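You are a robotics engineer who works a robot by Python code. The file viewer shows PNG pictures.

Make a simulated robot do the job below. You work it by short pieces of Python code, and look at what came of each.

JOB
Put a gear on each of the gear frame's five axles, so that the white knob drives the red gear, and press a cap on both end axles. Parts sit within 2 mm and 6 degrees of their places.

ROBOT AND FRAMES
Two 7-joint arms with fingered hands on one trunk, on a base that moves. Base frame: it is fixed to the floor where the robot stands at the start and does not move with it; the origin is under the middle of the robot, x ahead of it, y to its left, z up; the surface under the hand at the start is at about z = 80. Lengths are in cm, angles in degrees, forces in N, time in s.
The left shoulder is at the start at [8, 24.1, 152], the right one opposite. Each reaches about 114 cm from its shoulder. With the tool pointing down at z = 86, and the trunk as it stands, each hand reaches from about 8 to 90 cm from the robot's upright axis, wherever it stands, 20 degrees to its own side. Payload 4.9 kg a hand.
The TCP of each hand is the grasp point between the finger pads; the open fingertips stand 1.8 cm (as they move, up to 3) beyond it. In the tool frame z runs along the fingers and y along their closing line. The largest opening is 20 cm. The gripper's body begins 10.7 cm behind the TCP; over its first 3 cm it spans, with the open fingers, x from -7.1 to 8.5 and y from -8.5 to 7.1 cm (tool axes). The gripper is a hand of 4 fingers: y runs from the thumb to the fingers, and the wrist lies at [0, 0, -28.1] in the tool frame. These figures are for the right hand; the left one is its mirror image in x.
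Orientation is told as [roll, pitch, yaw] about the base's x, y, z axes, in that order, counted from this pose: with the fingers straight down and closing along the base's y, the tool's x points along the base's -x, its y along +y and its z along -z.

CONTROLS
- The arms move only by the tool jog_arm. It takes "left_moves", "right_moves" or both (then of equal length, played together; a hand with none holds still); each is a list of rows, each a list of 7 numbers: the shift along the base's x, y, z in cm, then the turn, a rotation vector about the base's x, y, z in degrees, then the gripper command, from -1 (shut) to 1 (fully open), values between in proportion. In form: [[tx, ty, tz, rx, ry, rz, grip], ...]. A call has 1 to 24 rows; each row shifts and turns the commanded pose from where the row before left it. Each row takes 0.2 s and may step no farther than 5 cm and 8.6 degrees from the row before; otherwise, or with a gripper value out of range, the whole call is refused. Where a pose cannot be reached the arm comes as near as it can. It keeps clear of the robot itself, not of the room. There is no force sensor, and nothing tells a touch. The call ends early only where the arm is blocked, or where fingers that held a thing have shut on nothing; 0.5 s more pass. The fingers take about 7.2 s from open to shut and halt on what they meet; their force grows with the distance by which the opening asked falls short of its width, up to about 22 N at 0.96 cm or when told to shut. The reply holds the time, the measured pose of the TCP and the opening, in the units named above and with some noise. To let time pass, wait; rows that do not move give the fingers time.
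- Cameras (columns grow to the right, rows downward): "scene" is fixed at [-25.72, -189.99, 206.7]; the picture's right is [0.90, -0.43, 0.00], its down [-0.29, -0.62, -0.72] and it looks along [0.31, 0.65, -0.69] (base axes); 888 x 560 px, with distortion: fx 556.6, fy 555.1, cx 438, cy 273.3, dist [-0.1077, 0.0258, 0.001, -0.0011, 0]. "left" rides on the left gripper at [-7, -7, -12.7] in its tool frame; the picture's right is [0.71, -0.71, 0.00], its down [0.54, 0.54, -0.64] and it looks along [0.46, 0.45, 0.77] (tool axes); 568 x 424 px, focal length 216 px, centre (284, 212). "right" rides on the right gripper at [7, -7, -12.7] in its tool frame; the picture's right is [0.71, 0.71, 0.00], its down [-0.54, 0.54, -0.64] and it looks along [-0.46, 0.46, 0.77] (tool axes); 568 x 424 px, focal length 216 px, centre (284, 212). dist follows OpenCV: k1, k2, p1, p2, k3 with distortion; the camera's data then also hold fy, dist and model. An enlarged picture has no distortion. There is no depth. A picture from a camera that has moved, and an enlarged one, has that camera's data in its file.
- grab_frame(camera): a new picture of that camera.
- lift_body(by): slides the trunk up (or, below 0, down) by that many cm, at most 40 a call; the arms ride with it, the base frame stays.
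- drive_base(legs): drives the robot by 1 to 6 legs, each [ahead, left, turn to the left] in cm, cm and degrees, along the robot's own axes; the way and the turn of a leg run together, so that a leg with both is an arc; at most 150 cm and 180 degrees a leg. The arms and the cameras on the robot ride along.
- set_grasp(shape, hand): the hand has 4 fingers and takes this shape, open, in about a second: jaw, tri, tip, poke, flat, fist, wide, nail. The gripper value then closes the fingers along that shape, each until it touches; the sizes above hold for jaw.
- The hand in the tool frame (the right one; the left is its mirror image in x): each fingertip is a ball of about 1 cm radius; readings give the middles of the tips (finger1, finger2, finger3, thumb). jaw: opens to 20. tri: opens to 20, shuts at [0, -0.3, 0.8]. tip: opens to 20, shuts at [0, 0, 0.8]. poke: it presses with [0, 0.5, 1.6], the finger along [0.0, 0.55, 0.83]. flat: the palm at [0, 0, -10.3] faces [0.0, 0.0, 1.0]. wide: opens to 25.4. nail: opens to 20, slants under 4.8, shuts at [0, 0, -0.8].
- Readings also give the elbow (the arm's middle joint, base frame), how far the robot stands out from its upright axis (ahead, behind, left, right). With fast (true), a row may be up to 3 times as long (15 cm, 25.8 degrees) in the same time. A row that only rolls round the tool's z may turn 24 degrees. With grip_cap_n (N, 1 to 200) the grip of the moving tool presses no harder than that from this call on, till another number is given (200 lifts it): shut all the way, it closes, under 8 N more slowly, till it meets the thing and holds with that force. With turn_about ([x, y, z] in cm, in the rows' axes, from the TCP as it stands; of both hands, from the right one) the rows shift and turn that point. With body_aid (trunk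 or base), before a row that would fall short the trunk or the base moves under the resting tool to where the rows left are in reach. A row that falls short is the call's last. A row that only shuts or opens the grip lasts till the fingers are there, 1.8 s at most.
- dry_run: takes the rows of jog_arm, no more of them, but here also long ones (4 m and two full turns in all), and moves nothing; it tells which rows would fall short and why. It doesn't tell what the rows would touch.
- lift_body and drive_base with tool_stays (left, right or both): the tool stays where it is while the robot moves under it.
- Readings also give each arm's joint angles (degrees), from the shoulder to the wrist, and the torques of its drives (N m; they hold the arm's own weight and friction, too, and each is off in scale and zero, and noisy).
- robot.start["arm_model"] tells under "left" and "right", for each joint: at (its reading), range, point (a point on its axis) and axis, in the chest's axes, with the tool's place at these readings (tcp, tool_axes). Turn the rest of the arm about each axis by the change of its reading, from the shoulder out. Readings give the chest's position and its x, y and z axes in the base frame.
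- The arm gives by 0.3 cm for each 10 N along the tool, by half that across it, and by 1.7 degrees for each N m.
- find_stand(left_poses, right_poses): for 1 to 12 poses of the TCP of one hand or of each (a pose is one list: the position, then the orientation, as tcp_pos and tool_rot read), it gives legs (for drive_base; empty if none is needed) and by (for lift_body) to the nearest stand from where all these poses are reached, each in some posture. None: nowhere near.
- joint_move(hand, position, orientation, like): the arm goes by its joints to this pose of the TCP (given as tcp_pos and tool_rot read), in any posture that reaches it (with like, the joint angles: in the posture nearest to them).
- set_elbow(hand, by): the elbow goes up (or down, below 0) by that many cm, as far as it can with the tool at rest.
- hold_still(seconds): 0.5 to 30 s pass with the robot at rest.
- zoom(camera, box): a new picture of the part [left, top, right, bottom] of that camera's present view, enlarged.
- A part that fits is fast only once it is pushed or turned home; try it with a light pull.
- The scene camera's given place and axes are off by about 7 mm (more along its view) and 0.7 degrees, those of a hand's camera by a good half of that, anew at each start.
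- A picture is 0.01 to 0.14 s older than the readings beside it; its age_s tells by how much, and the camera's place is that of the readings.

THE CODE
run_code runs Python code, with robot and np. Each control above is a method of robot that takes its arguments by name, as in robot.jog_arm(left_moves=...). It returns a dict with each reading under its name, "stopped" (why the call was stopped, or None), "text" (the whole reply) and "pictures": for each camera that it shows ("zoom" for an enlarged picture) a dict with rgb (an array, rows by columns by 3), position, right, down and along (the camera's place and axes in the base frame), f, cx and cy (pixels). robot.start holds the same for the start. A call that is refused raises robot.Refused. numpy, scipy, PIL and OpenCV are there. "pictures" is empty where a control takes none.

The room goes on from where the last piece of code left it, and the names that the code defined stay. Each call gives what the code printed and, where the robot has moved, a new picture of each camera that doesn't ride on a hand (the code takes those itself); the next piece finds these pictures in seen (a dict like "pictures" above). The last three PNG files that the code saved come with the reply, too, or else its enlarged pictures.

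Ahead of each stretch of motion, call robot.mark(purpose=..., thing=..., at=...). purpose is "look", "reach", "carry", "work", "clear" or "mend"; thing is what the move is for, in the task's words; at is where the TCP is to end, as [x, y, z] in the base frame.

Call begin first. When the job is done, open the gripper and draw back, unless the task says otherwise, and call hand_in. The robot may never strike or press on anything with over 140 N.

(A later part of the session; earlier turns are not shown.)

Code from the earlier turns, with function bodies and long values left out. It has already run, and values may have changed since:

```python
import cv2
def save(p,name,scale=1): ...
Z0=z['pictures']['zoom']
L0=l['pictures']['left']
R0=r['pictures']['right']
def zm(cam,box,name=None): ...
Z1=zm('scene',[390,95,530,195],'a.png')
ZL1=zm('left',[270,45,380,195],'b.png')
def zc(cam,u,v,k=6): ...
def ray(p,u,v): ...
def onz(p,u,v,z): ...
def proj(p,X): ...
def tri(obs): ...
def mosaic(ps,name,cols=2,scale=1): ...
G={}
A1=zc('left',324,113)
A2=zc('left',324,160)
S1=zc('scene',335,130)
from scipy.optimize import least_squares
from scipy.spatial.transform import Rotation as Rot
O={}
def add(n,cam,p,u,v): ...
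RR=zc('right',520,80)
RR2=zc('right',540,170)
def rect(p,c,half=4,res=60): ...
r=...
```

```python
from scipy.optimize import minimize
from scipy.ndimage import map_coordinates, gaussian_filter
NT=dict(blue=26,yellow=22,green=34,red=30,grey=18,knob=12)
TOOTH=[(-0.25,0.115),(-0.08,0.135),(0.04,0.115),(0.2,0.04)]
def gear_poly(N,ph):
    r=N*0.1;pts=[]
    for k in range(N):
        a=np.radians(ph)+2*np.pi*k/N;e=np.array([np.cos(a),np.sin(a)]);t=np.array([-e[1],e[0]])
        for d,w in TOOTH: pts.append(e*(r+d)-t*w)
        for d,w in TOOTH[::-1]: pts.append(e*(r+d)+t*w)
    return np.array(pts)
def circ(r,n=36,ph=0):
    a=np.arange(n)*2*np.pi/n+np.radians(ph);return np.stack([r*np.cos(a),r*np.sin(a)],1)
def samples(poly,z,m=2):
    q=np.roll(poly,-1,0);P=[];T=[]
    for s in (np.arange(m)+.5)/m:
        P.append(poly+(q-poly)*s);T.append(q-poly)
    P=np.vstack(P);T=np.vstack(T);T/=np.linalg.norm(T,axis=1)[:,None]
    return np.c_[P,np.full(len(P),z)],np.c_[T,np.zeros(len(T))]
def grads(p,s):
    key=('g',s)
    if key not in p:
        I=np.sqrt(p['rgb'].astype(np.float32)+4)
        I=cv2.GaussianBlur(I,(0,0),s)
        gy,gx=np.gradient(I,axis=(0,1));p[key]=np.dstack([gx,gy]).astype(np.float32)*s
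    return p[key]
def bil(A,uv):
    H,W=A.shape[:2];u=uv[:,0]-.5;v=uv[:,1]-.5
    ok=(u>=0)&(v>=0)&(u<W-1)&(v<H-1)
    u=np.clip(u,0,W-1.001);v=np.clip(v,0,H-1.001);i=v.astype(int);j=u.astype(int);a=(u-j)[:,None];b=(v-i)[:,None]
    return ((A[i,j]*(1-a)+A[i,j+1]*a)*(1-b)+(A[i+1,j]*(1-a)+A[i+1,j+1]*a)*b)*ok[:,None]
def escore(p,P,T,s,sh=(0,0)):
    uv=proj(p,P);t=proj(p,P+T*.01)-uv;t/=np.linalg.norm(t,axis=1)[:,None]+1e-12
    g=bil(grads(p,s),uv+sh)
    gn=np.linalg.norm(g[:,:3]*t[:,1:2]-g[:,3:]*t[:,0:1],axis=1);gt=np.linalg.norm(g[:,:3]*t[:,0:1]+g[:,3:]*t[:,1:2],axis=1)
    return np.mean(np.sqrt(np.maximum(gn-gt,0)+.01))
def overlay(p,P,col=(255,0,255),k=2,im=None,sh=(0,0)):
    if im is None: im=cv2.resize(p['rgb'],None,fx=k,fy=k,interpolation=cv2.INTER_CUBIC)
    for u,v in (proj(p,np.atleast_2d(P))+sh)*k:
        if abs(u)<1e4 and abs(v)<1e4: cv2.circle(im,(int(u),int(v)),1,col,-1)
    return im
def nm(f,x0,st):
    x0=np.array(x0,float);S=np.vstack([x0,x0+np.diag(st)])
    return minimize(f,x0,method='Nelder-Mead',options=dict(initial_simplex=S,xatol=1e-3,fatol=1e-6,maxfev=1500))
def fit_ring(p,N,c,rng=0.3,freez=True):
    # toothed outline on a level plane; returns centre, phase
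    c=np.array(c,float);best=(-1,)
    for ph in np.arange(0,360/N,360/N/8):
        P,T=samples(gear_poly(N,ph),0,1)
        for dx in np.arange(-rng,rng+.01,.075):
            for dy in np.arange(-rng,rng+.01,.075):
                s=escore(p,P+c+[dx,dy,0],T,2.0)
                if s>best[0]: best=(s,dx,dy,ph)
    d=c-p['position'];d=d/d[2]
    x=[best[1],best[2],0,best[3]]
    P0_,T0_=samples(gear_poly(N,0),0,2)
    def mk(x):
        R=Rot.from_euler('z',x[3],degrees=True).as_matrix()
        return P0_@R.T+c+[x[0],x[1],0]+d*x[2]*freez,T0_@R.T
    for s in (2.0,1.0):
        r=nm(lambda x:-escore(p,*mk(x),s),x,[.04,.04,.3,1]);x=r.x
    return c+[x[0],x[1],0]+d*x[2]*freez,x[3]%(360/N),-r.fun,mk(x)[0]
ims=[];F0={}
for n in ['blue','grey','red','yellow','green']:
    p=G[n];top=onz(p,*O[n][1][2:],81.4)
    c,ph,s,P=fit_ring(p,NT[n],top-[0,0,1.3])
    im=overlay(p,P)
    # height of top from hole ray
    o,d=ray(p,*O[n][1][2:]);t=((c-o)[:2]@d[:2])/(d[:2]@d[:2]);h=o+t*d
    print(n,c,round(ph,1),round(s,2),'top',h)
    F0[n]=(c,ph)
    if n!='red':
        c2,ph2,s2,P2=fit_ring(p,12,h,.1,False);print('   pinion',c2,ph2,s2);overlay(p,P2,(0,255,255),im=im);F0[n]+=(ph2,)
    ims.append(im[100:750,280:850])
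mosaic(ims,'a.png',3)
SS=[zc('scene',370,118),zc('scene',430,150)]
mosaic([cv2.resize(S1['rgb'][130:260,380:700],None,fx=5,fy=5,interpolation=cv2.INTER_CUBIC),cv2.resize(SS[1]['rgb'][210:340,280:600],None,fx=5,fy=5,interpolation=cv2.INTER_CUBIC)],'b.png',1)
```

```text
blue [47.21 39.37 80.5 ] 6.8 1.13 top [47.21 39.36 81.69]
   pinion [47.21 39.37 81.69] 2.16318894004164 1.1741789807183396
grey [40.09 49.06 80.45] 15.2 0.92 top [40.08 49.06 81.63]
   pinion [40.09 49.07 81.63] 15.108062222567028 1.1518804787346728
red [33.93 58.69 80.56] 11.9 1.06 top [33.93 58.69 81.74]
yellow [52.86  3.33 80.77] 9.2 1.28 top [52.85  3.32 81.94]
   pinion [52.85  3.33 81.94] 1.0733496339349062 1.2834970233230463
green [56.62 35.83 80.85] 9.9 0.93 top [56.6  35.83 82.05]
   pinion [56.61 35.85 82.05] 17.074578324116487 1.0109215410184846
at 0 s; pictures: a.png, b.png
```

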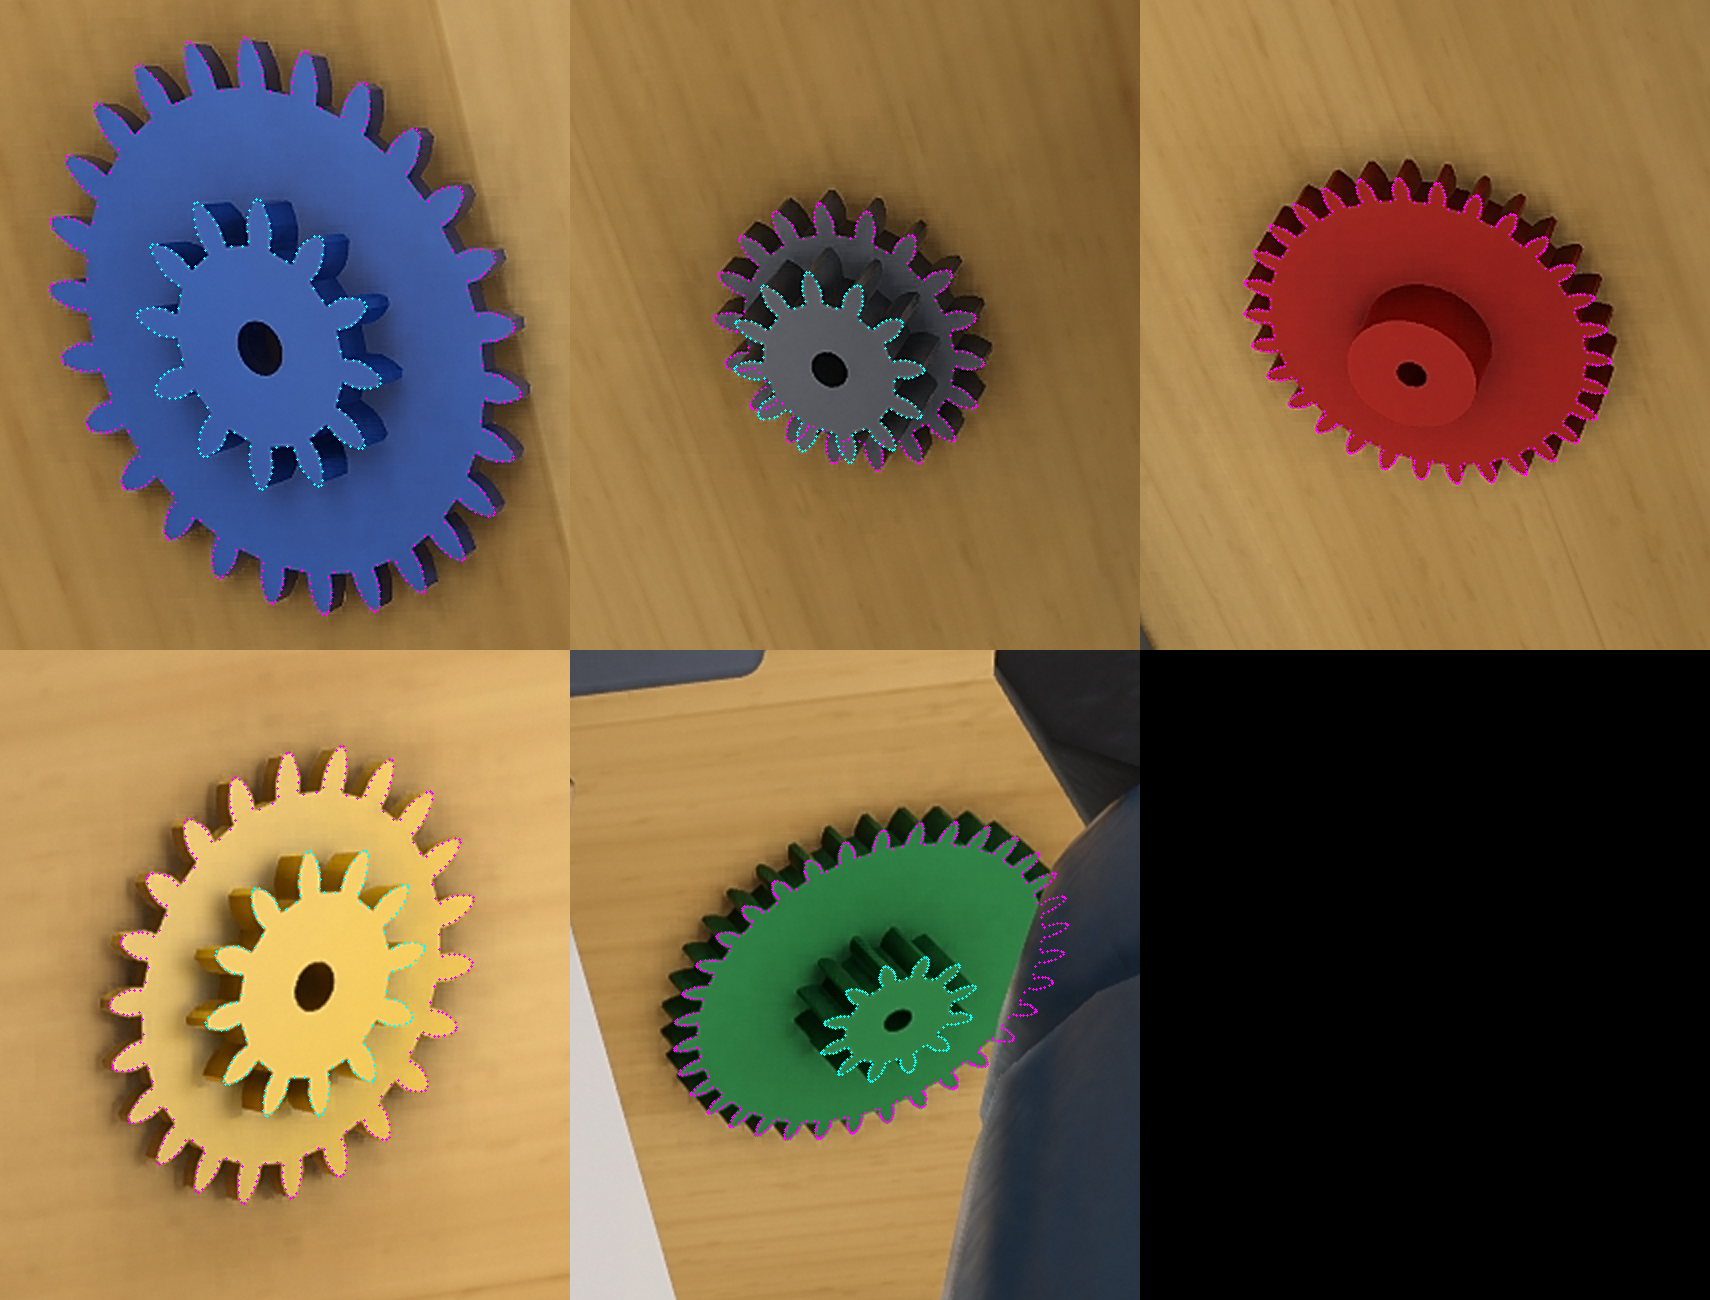

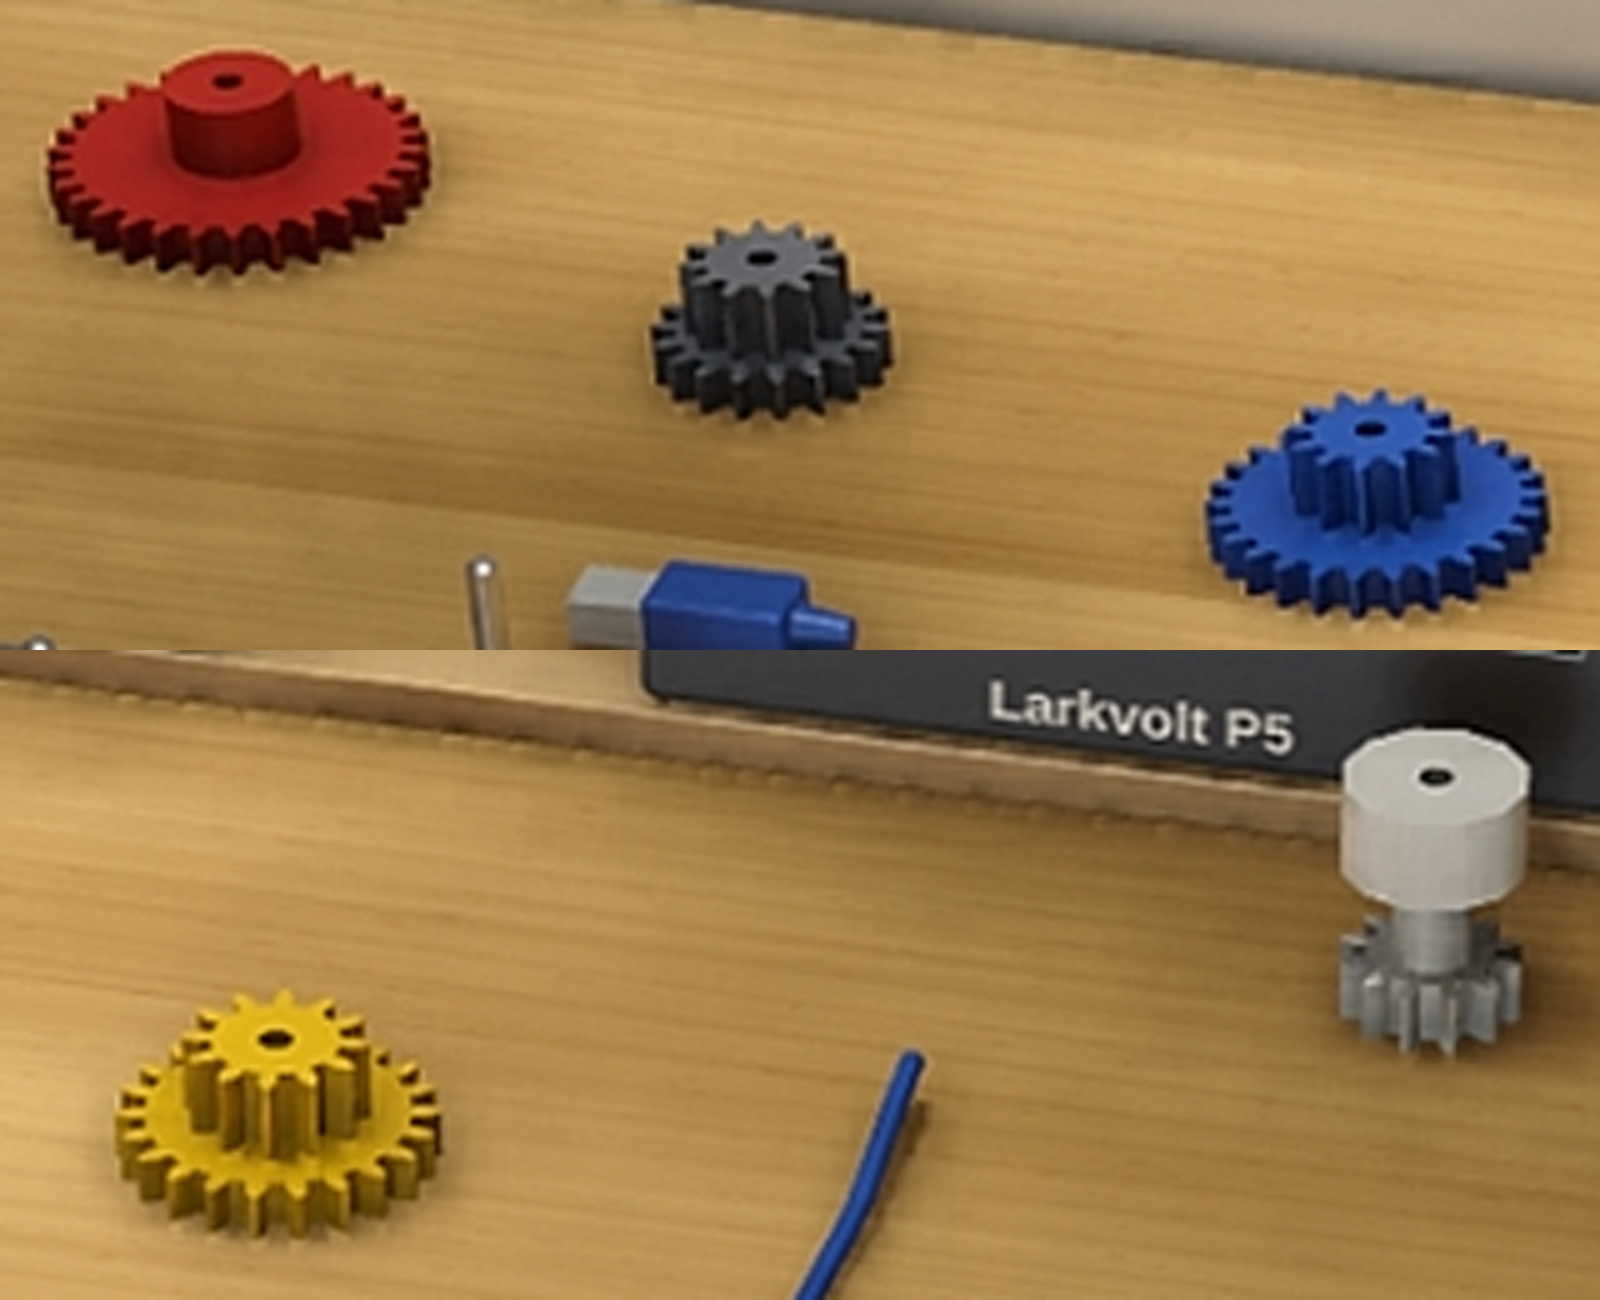

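```python
for n,(a,b) in dict(chartBL=((786,326),(160,125)),chartBR=((367,374),(672,183)),sensR=((775,291),(168,128)),sensL=((839,287),(109,122)),boxFR=((526,283),(432,207)),boxFL=((695,262),(244,185))).items():
    print(n,*tri([(R0,a[0]/2,a[1]/2),(Z1,*b)]))
print('cap2',onz(S1,722,262.5,80.2))
ZC=zm('scene',[380,30,540,160],'a.png')
print(robot.find_stand(left_poses=[[47.2,39.4,82.4,0,0,-30],[21.2,37.1,83,0,0,-30],[19.4,40.5,90,0,0,-40],[52.8,3.3,82.4,0,0,-40],[70.2,0.3,84,0,0,-40],[56.6,35.8,82.4,0,0,-130],[33.9,58.7,82.4,0,0,-50],[16,30.5,81.8,0,0,-40],[30.4,32,92,0,0,-130]])['text'])
print(robot.dry_run(left_moves=[[13.7,2.6,-25,0,0,-30,0],[0,0,8,0,0,0,0],[-26,-2.3,0,0,0,0,0],[0,0,-7,0,0,0,0],[0,0,8,0,0,0,0],[-5,-7,0,0,0,0,0],[0,0,-9,0,0,0,0]])['text'])
print(robot.start.keys())
C1=zc('left',371,149);save(C1,'b.png',2)
```

```text
chartBL [59.92 23.51 86.02] [0.37510593877010084, 0.3751059387700924]
chartBR [93.72 -3.02 86.28] [0.5393282800414851, 0.5393282800415025]
sensR [58.78 18.14 88.39] [0.01818687828093936, 0.01818687828093418]
sensL [54.81 21.55 88.36] [0.30994298986730073, 0.3099429898672973]
boxFR [74.89  2.66 85.38] [0.11014560138722027, 0.11014560138721087]
boxFL [62.6  12.23 85.42] [0.1514347506056702, 0.15143475060566358]
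cap2 [49.53 30.52 80.2 ]
legs: [[7.5, -7.5, 0.0]]
by: 0.0
every row is in reach
left fingertips at the last pose, as now bent (base frame): [[25.7, 24.5, 81.9], [21.7, 39.6, 81.9], [6.7, 35.5, 81.9], [10.7, 20.5, 81.9]]
dict_keys(['stopped', 'text', 'clock', 'left_tcp_pos', 'left_tool_rot', 'left_grip_width', 'left_shape', 'left_fingertips', 'left_joint angles', 'left_joint torques', 'left_elbow', 'right_tcp_pos', 'right_tool_rot', 'right_grip_width', 'right_shape', 'right_fingertips', 'right_joint angles', 'right_joint torques', 'right_elbow', 'trunk travel left (down, up)', 'robot x, y, heading', 'stands out', 'chest position', 'chest axes', 'pictures', 'arm_model'])
at 0 s; pictures: scene, a.png, b.png
```

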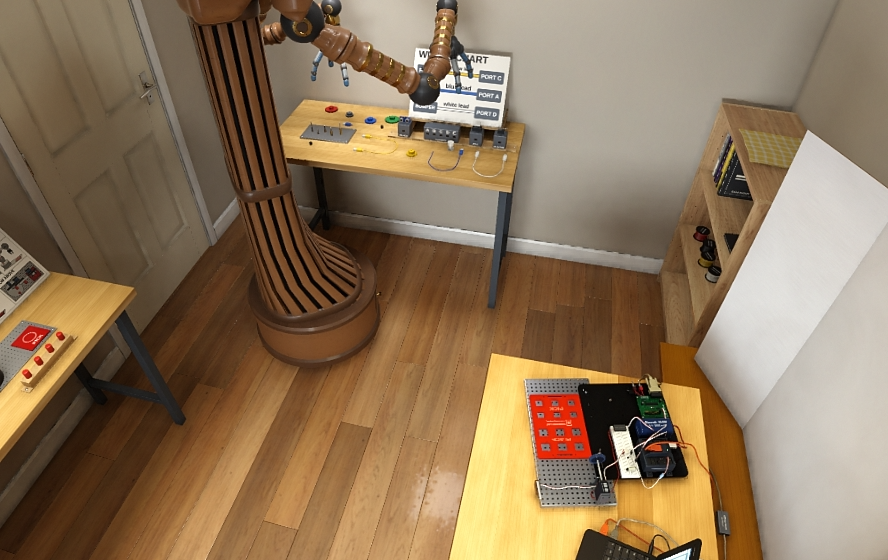

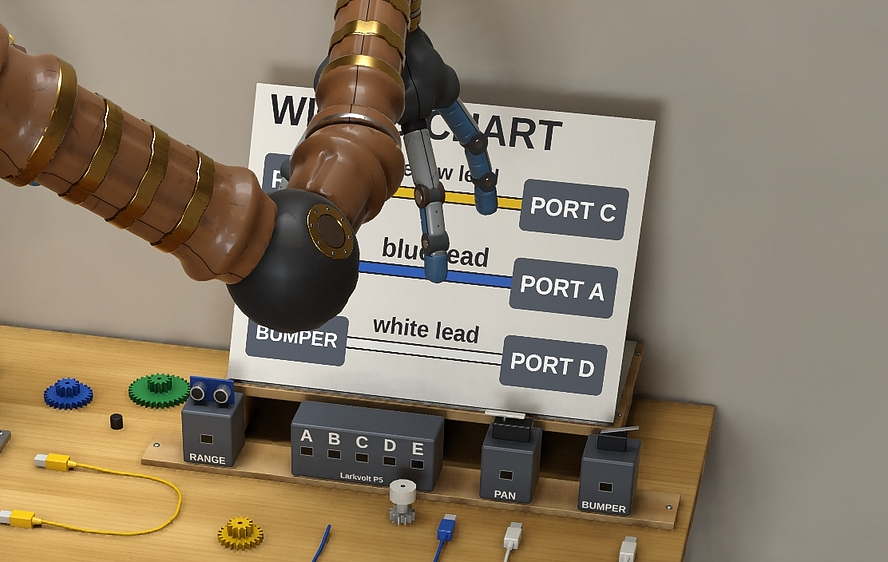

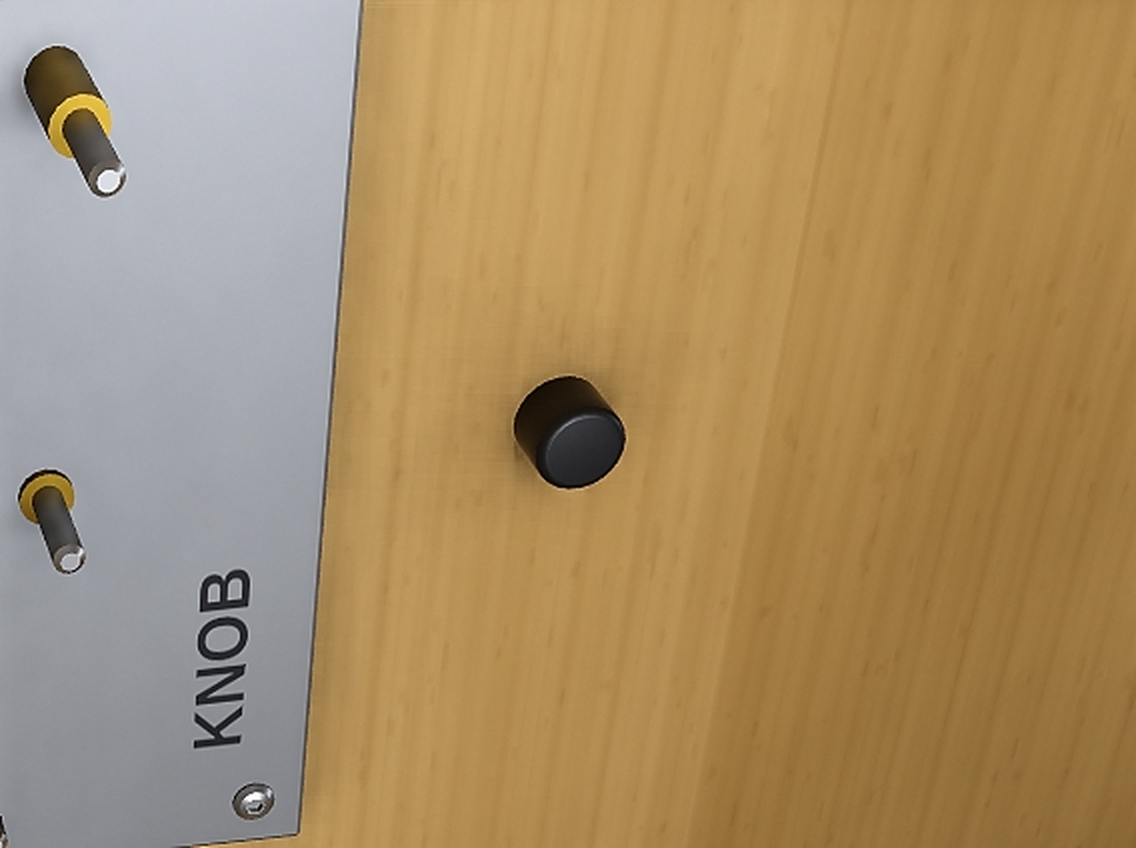

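```python
for pose in [[52.8,3.3,82.4,0,0,-40],[70.2,0.3,84,0,0,-80],[56.6,35.8,82.4,0,0,-130],[33.9,58.7,82.4,0,0,-50],[16,30.5,81.8,0,0,-40],[16,30.5,91,0,0,-40],[19.4,40.5,93,0,0,-40],[30.4,32,92,0,0,-130]]:
    print('L',pose,robot.find_stand(left_poses=[pose])['text'].replace('\n',' '))
for pose in [[52.8,3.3,82.4,0,0,0],[70.2,0.3,84,0,0,0],[19.4,40.5,84,0,0,45],[24.6,37.3,84,0,0,45]]:
    print('R',pose,robot.find_stand(right_poses=[pose])['text'].replace('\n',' '))
print(robot.dry_run(left_moves=[[13.7,2.6,-15,0,0,-30,0],[23,-39,0,0,0,-50,0],[0,0,-9,0,0,0,0]],right_moves=[[-20,-45,0,0,0,0,1],[0]*6+[1],[0]*6+[1]])['text'])
print(robot.dry_run(left_moves=[[13.7,2.6,-15,0,0,-30,0],[-27.8,1.1,0,0,0,-10,0],[0,0,-9,0,0,0,0],[0,0,7,0,0,0,0],[-3.4,-10,0,0,0,0,0]])['text'])
```

```text
L [52.8, 3.3, 82.4, 0, 0, -40] legs: [[7.5, 0.0, 0.0]] by: 0.0
L [70.2, 0.3, 84, 0, 0, -80] legs: [[7.5, -7.5, 0.0]] by: 0.0
L [56.6, 35.8, 82.4, 0, 0, -130] legs: [] by: 0.0
L [33.9, 58.7, 82.4, 0, 0, -50] legs: [] by: 0.0
L [16, 30.5, 81.8, 0, 0, -40] legs: [] by: 0.0
L [16, 30.5, 91, 0, 0, -40] legs: [] by: 0.0
L [19.4, 40.5, 93, 0, 0, -40] legs: [] by: 0.0
L [30.4, 32, 92, 0, 0, -130] legs: [] by: 0.0
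R [52.8, 3.3, 82.4, 0, 0, 0] legs: [] by: 0.0
R [70.2, 0.3, 84, 0, 0, 0] legs: [[7.5, 0.0, 0.0]] by: -10.0
R [19.4, 40.5, 84, 0, 0, 45] legs: [[7.5, 0.0, 0.0]] by: -20.0
R [24.6, 37.3, 84, 0, 0, 45] legs: [[7.5, 0.0, 0.0]] by: -10.0
left hand would fall short: row 2, 3 (row 2: joint 1 at its end (1 is at the shoulder); short by 30.0 cm and 33.0 degrees; another posture of the arm reaches the last pose; with body_aid the robot looks for a place from which the rows are in reach)
left fingertips at the last pose, as now bent (base frame): [[72.1, -10.5, 82.9], [81.0, 2.2, 82.9], [68.3, 11.2, 82.9], [59.3, -1.6, 82.9]]
right fingertips at the last pose, as now bent (base frame): [[36.7, -44.1, 112.0], [47.6, -33.2, 112.0], [58.5, -44.1, 112.0], [47.7, -55.1, 112.0]]
every row is in reach
left fingertips at the last pose, as now bent (base frame): [[24.4, 23.4, 89.9], [23.1, 38.9, 89.9], [7.6, 37.5, 89.9], [8.9, 22.0, 89.9]]
at 0 s; pictures: scene
```

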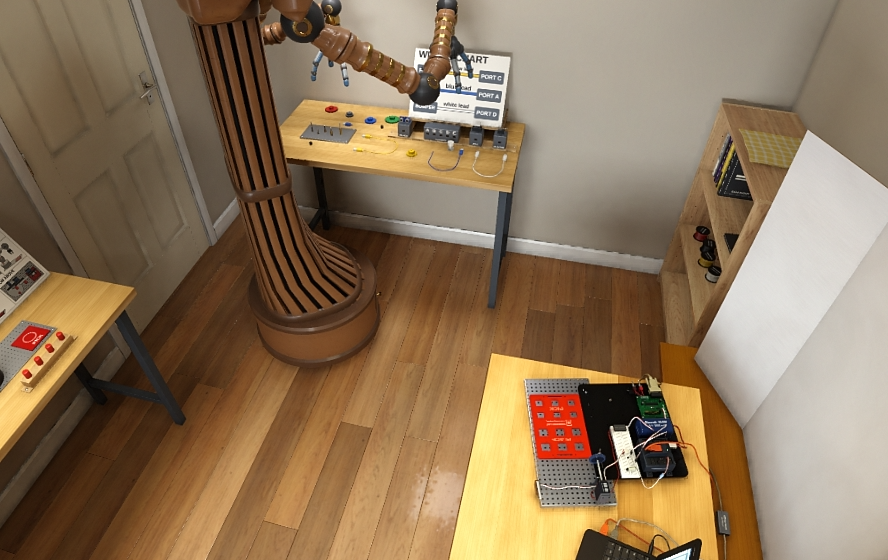

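```python
sc=robot.start['pictures']['scene']
def und(u,v):
    K=np.array([[556.6,0,438],[0,555.1,273.3],[0,0,1]]);x=cv2.undistortPoints(np.array([[[u,v]]],float),K,np.array([-0.1077,0.0258,0.001,-0.0011,0]))[0,0]
    return 438+x[0]*sc['f'],273.3+x[1]*sc['f']
U=np.array([.788,-.616,0]);V=np.array([.616,.788,0])
for uv in [(215,241),(105,370),(240,211),(500,251),(660,274)]:
    X=onz(sc,*und(*uv),0);print(X,X@U,X@V)
from numpy.linalg import norm
zs=dict(s1=0,s2=0,s3=1,s4=2,s5=3)
for z0 in (80.3,80.5,80.7,80.9):
    Q=[onz(O[n][1][1],*O[n][1][2:],z0+h) for n,h in zs.items()]
    print(z0,np.array([norm((Q[i+1]-Q[i])[:2]) for i in range(4)]))
ims=[]
for n,h in dict(s5=3,s4=2,t5=5.7,t4=4.1,s2=0,t1=4.7).items():
    p=O[n][1][1];c=onz(p,*O[n][1][2:],80.7+h);print(n,c);ims.append(rect(p,c,1,200))
c=onz(C1,253/2,801/2,80.6);print(c);ims.append(rect(C1,c,1,200))
c=onz(C1,581/2,449/2,81.2);print(c);ims.append(rect(C1,c,1,200))
mosaic(ims,'a.png',4)
V0=[A1,A2,C1,zc('left',300,70),zc('left',345,70),G['blue'],G['grey'],G['red']]
# arm model
AM=robot.start['arm_model']['left']
def fk(q,chest=np.array([.53,.15,152.1])):
    R=np.eye(3);t=np.zeros(3);pts=[]
    for a,p0,q0,qi in zip(AM['axis'],AM['point'],AM['at'],q):
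        pts.append(R@p0+t)
        Ri=Rot.from_rotvec(np.array(a)*np.radians(qi-q0)).as_matrix()
        t=t+R@(np.array(p0)-Ri@p0);R=R@Ri
    return R@AM['tcp']+t+chest,R@np.array(AM['tool_axes']).T,np.array(pts)+chest
RD=np.diag([-1.,1,-1])
def Rtool(rpy): return Rot.from_euler('xyz',rpy,degrees=True).as_matrix()@RD
def ik(pos,yaw,q1,q0):
    def f(x):
        t,R,_=fk([q1,*x]);return np.r_[t-pos,30*Rot.from_matrix(R@Rtool([0,0,yaw]).T).as_rotvec()]
    r=least_squares(f,q0);return np.r_[q1,r.x],r.cost
for pos in [(47.2,39.4,92),(21,37,83),(16,30.5,82),(16,30.5,92)]:
  for q1 in (50,65,80,95):
    q,c=ik(pos,-30,q1,[45,-70,110,50,-80,90]);print(pos,q,round(c,3),fk(q)[2][3])
```

```text
[-39.33  86.05   0.  ] -84.0000249098018 43.58149699207398
[-103.13   12.95    0.  ] -89.24828117533526 -53.32104580044766
[-20.44 108.86   0.  ] -83.16268189639159 73.19044760292061
[105.87   7.46   0.  ] 78.83017194422679 71.09479831841658
[176.24 -46.36   0.  ] 167.43525380828632 72.02641566491
80.3 [3.87 3.5  4.65 4.3 ]
80.5 [3.85 3.49 4.63 4.28]
80.7 [3.83 3.47 4.6  4.26]
80.9 [3.81 3.46 4.58 4.24]
s5 [30.45 32.06 83.7 ]
s4 [26.3  33.01 82.7 ]
t5 [30.39 32.06 86.4 ]
t4 [26.28 33.01 84.8 ]
s2 [21.14 37.19 80.7 ]
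t1 [19.44 40.54 85.4 ]
[13.91 38.16 80.6 ]
[16.05 30.56 81.2 ]
(47.2, 39.4, 92) [  50.     -2.48  -27.71  115.58   -1.24 -113.59   37.19] 0.0 [ 10.77  24.18 107.35]
(47.2, 39.4, 92) [  65.     -2.98  -42.08  115.58   -2.16 -113.56   36.18] 0.0 [ 11.01  23.6  107.37]
(47.2, 39.4, 92) [  80.     -4.04  -56.06  115.57   -3.64 -113.48   34.56] 0.0 [ 11.41  22.67 107.41]
(47.2, 39.4, 92) [  95.     -6.75  -68.85  115.57   -6.85 -113.18   31.03] 0.0 [ 12.35  20.67 107.6 ]
(21, 37, 83) [ 50.   -36.43  -2.24 128.36  -1.4  -92.14  11.75] 0.0 [ -6.65   6.18 113.67]
(21, 37, 83) [ 65.   -37.33  -9.09 128.36  -5.6  -91.55   2.11] 0.0 [ -1.34   2.17 114.08]
(21, 37, 83) [  80.     79.26 -164.56  128.35   19.85  -51.1   144.3 ] 0.0 [ 16.66  66.39 140.02]
(21, 37, 83) [  95.     74.45 -159.13  128.35   24.28  -57.34  125.49] 0.0 [  5.88  66.06 136.52]
(16, 30.5, 82) [  50.     74.57 -177.16  130.94    3.38  -56.26  187.37] 0.0 [ 35.25  56.1  136.43]
(16, 30.5, 82) [  65.     73.37 -173.36  130.94    7.67  -57.76  169.  ] 0.0 [ 26.13  61.62 135.56]
(16, 30.5, 82) [  80.     71.27 -169.99  130.94   11.1   -60.3   151.22] 0.0 [ 15.93  64.35 134.05]
(16, 30.5, 82) [  95.     68.43 -167.28  130.94   13.42  -63.59  134.21] 0.0 [  5.51  64.09 132.04]
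(16, 30.5, 92) [ 50.   -49.77  -3.48 145.3   -2.75 -95.76  11.98] 0.0 [-11.9   -0.2  120.04]
(16, 30.5, 92) [  65.     82.72 -171.82  145.29    9.26  -62.8   169.71] 0.0 [ 27.13  63.53 142.57]
(16, 30.5, 92) [  80.     80.02 -167.66  145.29   13.49  -65.99  152.27] 0.0 [ 16.47  66.58 140.54]
(16, 30.5, 92) [ 95.   -56.17 -15.68 145.3  -13.15 -90.24 -26.15] 0.0 [ 12.28 -10.63 123.93]
at 0 s; pictures: a.png
```

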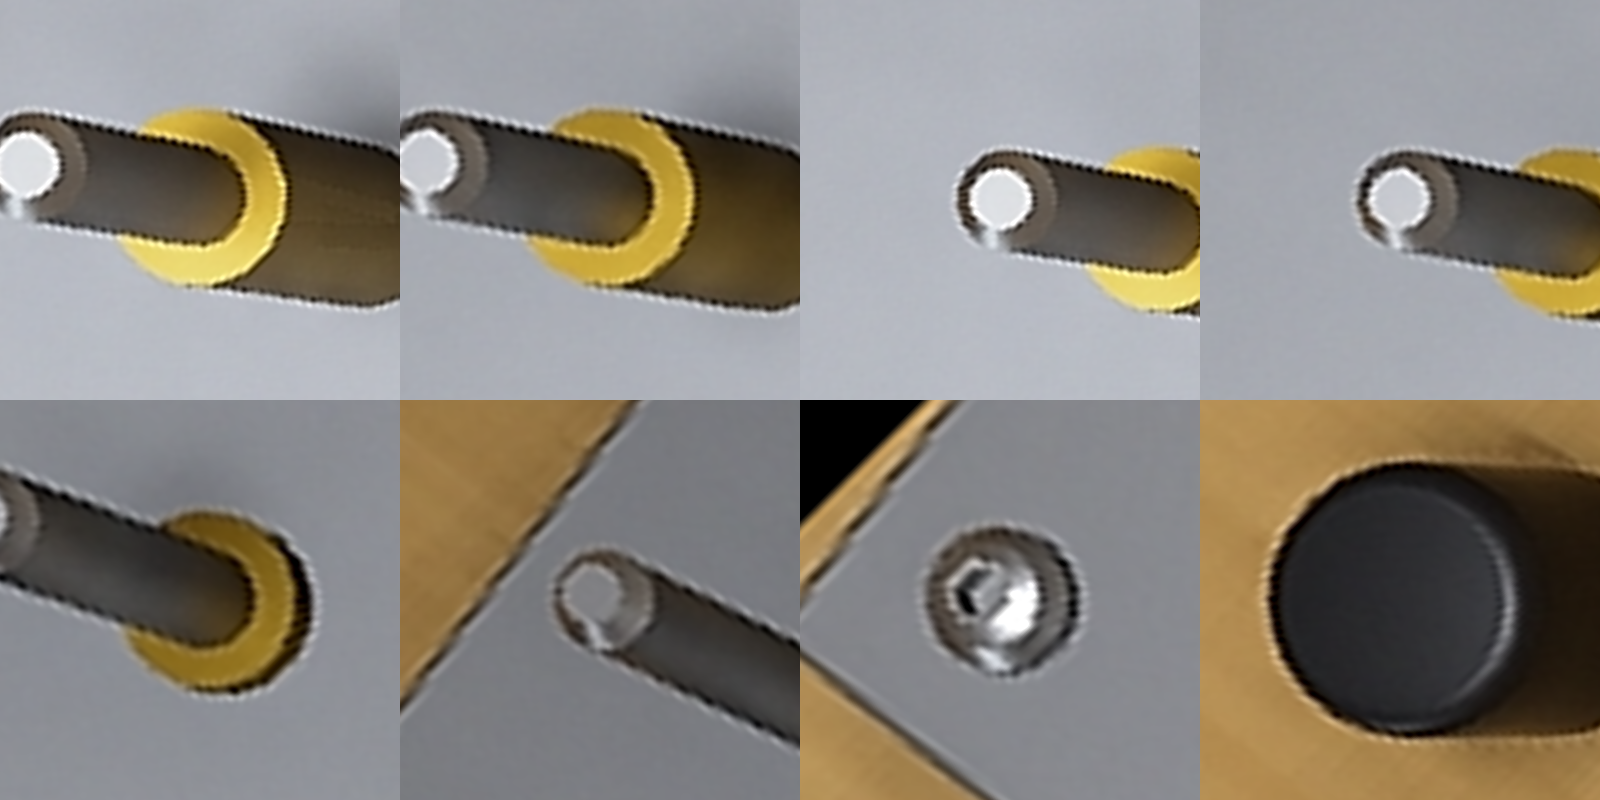

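```python
def dry(pts,start=None,right=None):
    cur=np.array(start if start is not None else [33.54,36.81,107.76,0.]);rows=[]
    for p in pts:
        p=np.array(p,float);d=p-cur;rows.append([*map(float,d[:3]),0,0,float(d[3]),-.5]);cur=p
    kw={}
    if right is not None: kw['right_moves']=[list(right)+[0,0,0,1]]+[[0]*6+[1]]*(len(rows)-1)
    r=robot.dry_run(left_moves=rows,**kw);return r
base=[[47.2,39.4,82.4,-40],[47.2,39.4,90,-40],[21.1,37.2,90,-30],[21.1,37.2,83,-30],[21.1,37.2,89,-30]]
for t in ([52.8,3.3,-70],[56.6,35.8,-90],[70.2,.3,-80],[49.5,30.5,-40],[33.9,58.7,-40]):
    r=dry(base+[[t[0],t[1],88,t[2]],[t[0],t[1],82.4,t[2]],[t[0],t[1],90,t[2]],[21,37,90,-40]],right=[0,-35,0]);print(t,r['text'].split('\n')[0])
print(r.keys())
```

```text
[52.8, 3.3, -70] every row is in reach
[56.6, 35.8, -90] every row is in reach
[70.2, 0.3, -80] every row is in reach
[49.5, 30.5, -40] every row is in reach
[33.9, 58.7, -40] every row is in reach
dict_keys(['stopped', 'text', 'every row is in reach', 'left fingertips at the last pose, as now bent (base frame)', 'right fingertips at the last pose, as now bent (base frame)', 'pictures'])
at 0 s; pictures: scene
```

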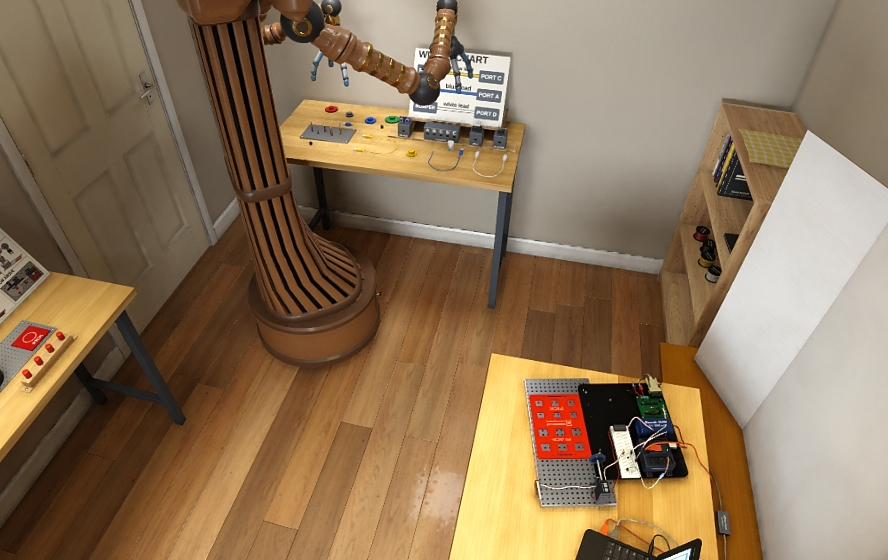

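```python
CMD=np.array([33.54,36.81,107.76,0.]);GR=1.;LAST=robot.start
def show(r):
    print('t',r['clock'],'tcp',r['left_tcp_pos'],r['left_tool_rot'],'cmd',CMD,'w',r['left_grip_width'],'stop',r['stopped'])
    print('  tips',r['left_fingertips']);print('  q',r['left_joint angles'],'tau',r['left_joint torques'],'chest',r['chest position'])
def path_rows(pts,step=3.0,n=None,smooth=0):
    P=np.vstack([CMD]+[np.array(p,float) for p in pts])
    for _ in range(smooth):
        Q=[P[0]]
        for i in range(1,len(P)-1):
            for j in (i-1,i+1):
                d=P[j]-P[i];L=norm(d[:3])+1e-9;Q.append(P[i]+d*min(.3,2.0/L))
        P=np.vstack(Q+[P[-1]])
    D=np.diff(P,axis=0);L=np.maximum(norm(D[:,:3],axis=1)/step,abs(D[:,3])/6)+1e-9;S=np.r_[0,np.cumsum(L)]
    if n is None: n=int(min(24,max(1,np.ceil(S[-1]*1.25))))
    t=np.linspace(0,1,n+1);t=t-0.25*np.sin(2*np.pi*t)/(2*np.pi)
    W=np.stack([np.interp(t*S[-1],S,P[:,k]) for k in range(4)],1)
    return np.diff(W,axis=0)
def go(pts,w=None,step=3.0,n=None,smooth=2,right=None,wfrom=0,**kw):
    global CMD,GR,LAST
    D=path_rows(pts,step,n,smooth);g0=GR
    g=GR if w is None else max(-1,w/10-1)
    rows=[[*map(float,d[:3]),0,0,float(d[3]),float(g if i>=wfrom else g0)] for i,d in enumerate(D)]
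    if right is not None: kw['right_moves']=right(len(rows))
    r=robot.jog_arm(left_moves=rows,**kw);GR=g
    CMD=CMD+D.sum(0);LAST=r;show(r);return r
robot.mark(purpose='reach',thing='blue gear',at=[47.2,39.4,82.4])
r=go([[47.2,39.37,86.5,-12.8]],w=4.6,n=24)
print(r['text'])
L1=robot.grab_frame(camera='left')['pictures']['left'];save(L1,'a.png',2)
```

```text
t 5.3 tcp [47.34, 39.22, 86.38] [-0.2, 0.2, -12.7] cmd [ 47.2   39.37  86.5  -12.8 ] w 4.65 stop None
  tips [[-3.28, 0.05, 0.85], [0.05, 3.35, 0.87], [3.27, -0.02, 0.75], [0.08, -3.34, 0.77]]
  q [-83.7, -44.0, 65.7, 110.3, 39.3, -88.9, 102.3] tau [-1.35, -22.57, 9.1, 10.4, 0.34, 0.18, -0.31] chest [0.65, 0.24, 151.93]
clock: 5.3
left_tcp_pos: [47.34, 39.22, 86.38]
left_tool_rot: [-0.2, 0.2, -12.7]
left_grip_width: 4.65
left_shape: jaw
left_fingertips: [[-3.28, 0.05, 0.85], [0.05, 3.35, 0.87], [3.27, -0.02, 0.75], [0.08, -3.34, 0.77]]
left_joint angles: [-83.7, -44.0, 65.7, 110.3, 39.3, -88.9, 102.3]
left_joint torques: [-1.35, -22.57, 9.1, 10.4, 0.34, 0.18, -0.31]
left_elbow: [8.62, 54.02, 118.71]
right_tcp_pos: [67.76, 0.94, 112.77]
right_tool_rot: [0.0, 0.1, -0.1]
right_grip_width: 19.96
right_shape: jaw
right_fingertips: [[10.87, -0.12, 0.81], [0.0, 10.96, 0.83], [-10.84, 0.04, 0.83], [-0.01, -10.97, 0.75]]
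right_joint angles: [14.7, 51.5, -59.3, 93.0, 48.1, -115.5, -32.6]
right_joint torques: [1.42, 25.71, 8.41, 10.54, 0.2, 0.15, 0.3]
right_elbow: [44.1, -29.95, 125.75]
left joints allow a turn about the tool's z of: [290.0, -100.0]
trunk travel left (down, up): [-53.7, 30.3]
robot x, y, heading: [0.0, 0.37, -0.2]
stands out: [79.8, 30.0, 63.5, 38.0]
chest position: [0.65, 0.24, 151.93]
chest axes: [[1.0, 0.0, -0.0038], [0.0, 1.0, -0.0016], [0.0038, 0.0016, 1.0]]
at 5 s; pictures: scene, a.png
```

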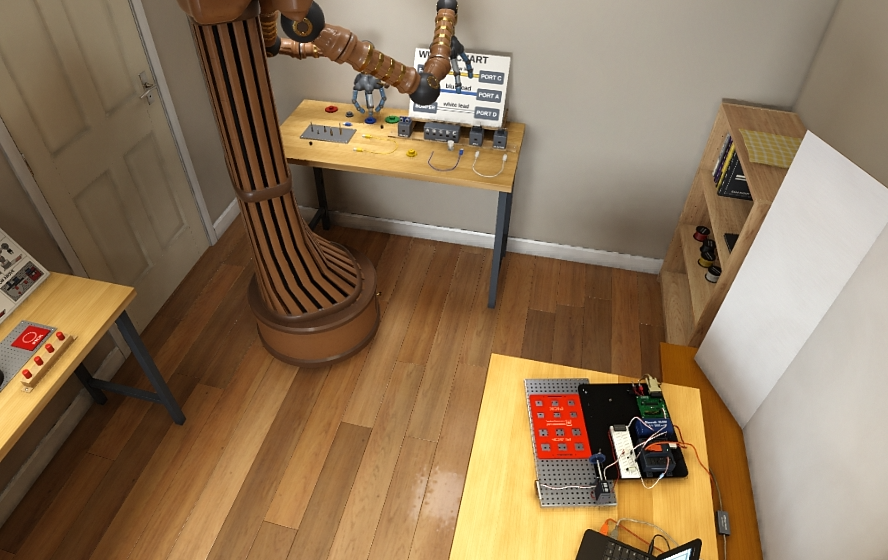

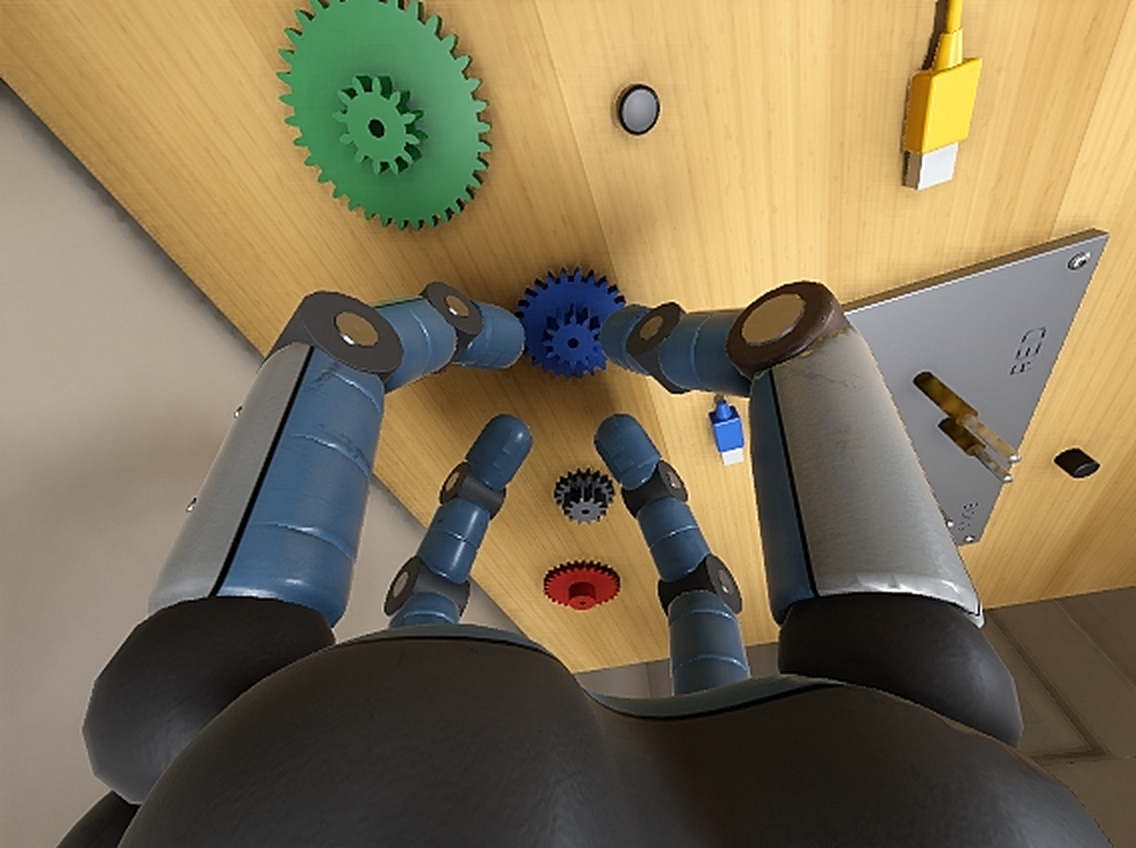

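```python
HE=np.zeros(6)  # camera mount error: shift (cm), turn (deg), camera axes
def camR(p): 
    M=np.array([p['right'],p['down'],p['along']],float).T;u,_,vt=np.linalg.svd(M);return u@vt
def truepose(v,he=None,dv=None):
    he=HE if he is None else he;dv=v['d'] if dv is None else dv
    R=v['R']@Rot.from_rotvec(np.radians(he[3:])).as_matrix();t=v['t']+v['R']@he[:3]
    Q=Rot.from_rotvec(np.radians(dv[3:])).as_matrix()
    return Q@R,v['tcp']+Q@(t-v['tcp'])+dv[:3]
def fix(p,v):
    R,t=truepose(v);q=dict(p);q.update(position=t,right=R[:,0],down=R[:,1],along=R[:,2]);return q
def newview(p,r):
    return dict(R=camR(p),t=np.array(p['position'],float),tcp=np.array(r['left_tcp_pos'],float),rot=np.array(r['left_tool_rot'],float),d=np.zeros(6),obs={},full=p,tips=np.array(r['left_fingertips']))
LM={}
for n,h in dict(s1=0,s2=0,s3=1,s4=2,s5=3,t1=4.7,t2=2.1,t3=3.1,t4=4.1,t5=5.7).items(): LM[n]=onz(O[n][1][1],*O[n][1][2:],80.85+h)
for n in ['c1','c2','c3','c4']: LM[n]=onz(O[n][1][1],*O[n][1][2:],80.65)
SG=dict(c1=(1,1),c2=(1,-1),c3=(-1,-1),c4=(-1,1))
for n,(a,b) in SG.items(): LM['k'+n[1]]=LM[n]+.8*(a*U+b*V)
for n in F0: LM[n]=F0[n][0].copy()
PH={n:list(F0[n][1:]) for n in F0}
LM['cap1']=np.array([16.05,30.56,81.2]);LM['cap2']=onz(L1,319,55,81.2)
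def seg(a,b,n):
    a=np.array(a,float);b=np.array(b,float);return a+np.linspace(0,1,n)[:,None]*(b-a),np.tile((b-a)/norm(b-a),(n,1))
def cat(L): return np.vstack([l[0] for l in L]),np.vstack([l[1] for l in L])
def arc(r,z,e,lo,hi,n=40):
    P,T=samples(circ(r,n),z,1);c=P[:,:2]@e[:2]/r;m=(c>=lo)&(c<=hi);return P[m],T[m]
def lmodel(n,X,cam):
    e=cam-X;e[2]=0;e/=norm(e);s=np.array([-e[1],e[0],0]);Z=np.array([0,0,1.])
    if n.startswith('cap'): return cat([arc(.68,-.07,e,-1,0),arc(.7,-1.25,e,0,1),seg(.7*s-.2*Z,.7*s-1.1*Z,6),seg(-.7*s-.2*Z,-.7*s-1.1*Z,6)])
    if n[0]=='t': return cat([arc(.15,0,e,-1,1,24),arc(.25,-.1,e,-1,1,24),seg(.25*s-.15*Z,.25*s-.6*Z,6),seg(-.25*s-.15*Z,-.25*s-.6*Z,6)])
    if n[0]=='s': return cat([arc(.45,0,e,-.8,1),arc(.25,0,e,0,1,24)])
    if n[0]=='k': return arc(.38,0,e,-1,1)
    if n[0]=='c': a,b=SG[n];return cat([seg(.15*a*U,1.5*a*U,16),seg(.15*b*V,1.5*b*V,16)])
def detect(p,n,X,rng=.25,model=None):
    P,T=model or lmodel(n,X,p['position']);P=P+X
    k=p['f']/((X-p['position'])@p['along']);R=rng*k;g=np.arange(-R,R+.1,2.)
    sc=[(escore(p,P,T,2.0,(a,b)),a,b) for a in g for b in g];_,a,b=max(sc)
    r=nm(lambda x:-escore(p,P,T,1.0,x),[a,b],[1,1]);return r.x,-r.fun,P
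def crop(im,c,h,size=200):
    M=np.array([[size/2/h,0,size/2-c[0]*size/2/h],[0,size/2/h,size/2-c[1]*size/2/h]]);return cv2.warpAffine(im,M,(size,size),flags=cv2.INTER_AREA)
def zat(v,X,k=6):
    f=fix(v['full'],v)
    if (X-f['position'])@f['along']<3: return None
    u,w=proj(f,X)
    if not(3<u<565 and 3<w<421): return None
    return fix(zc('left',u,w,k),v)
def label(im,t):
    cv2.putText(im,t,(3,14),0,.5,(0,0,0),3);cv2.putText(im,t,(3,14),0,.5,(255,255,255),1);return im
def observe(v,names,pics=None,rng=.25,out='a.png'):
    ims=[]
    for n in names:
        X=LM[n]
        if pics is None:
            k=6
            if n in NT:
                f=fix(v['full'],v);q=proj(f,np.c_[circ(NT[n]*.1+.6),np.zeros(36)]+X);k=min(6,424/np.ptp(q[:,1]),568/np.ptp(q[:,0]))
            p=zat(v,X,k)
        else:
            ps=[fix(q,v) for q in pics];p=min(ps,key=lambda q:np.max(abs(proj(q,X)/[284,212]-1)))
            if np.max(abs(proj(p,X)/[284,212]-1))>.97: p=None
        if p is None: continue
        z=(X-p['position'])@p['along'];k=p['f']/z
        if n in NT:
            c,ph,s,P=fit_ring(p,NT[n],X,rng);uv=proj(p,c);dep=(c-p['position'])@p['along'];sh=(0,0);h=(NT[n]*.1+.6)*k;PH[n][0]=ph
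        else:
            sh,s,P=detect(p,n,X,rng);uv=proj(p,X)+sh;dep=None;h=1.1*k
        v['obs'][n]=((uv[0]-p['cx'])/p['f'],(uv[1]-p['cy'])/p['f'],dep)
        ims.append(label(crop(overlay(p,P,sh=sh),uv*2,h*2),'%s %.2f'%(n,s)))
    if ims and out: mosaic(ims,out,8)
    return ims
VIEWS=[newview(L0,robot.start),newview(L1,LAST)]
PL=[a+str(i) for a in 'ts' for i in range(1,6)]+[a+str(i) for a in 'ck' for i in range(1,5)]
observe(VIEWS[0],PL+['blue','grey','red','cap1'],V0,out='a.png')
LM['green']=onz(L1,188,63.5,81.7)-[0,0,1.2]
observe(VIEWS[1],['t4','t5','s5','c4','k4','c1','k1','blue','grey','red','green','cap1','cap2'],rng=.45,out='b.png')
ZT=zc('left',281,195,3.5);save(ZT,'c.png',2)
```

```text
at 5 s; pictures: a.png, b.png, c.png
```

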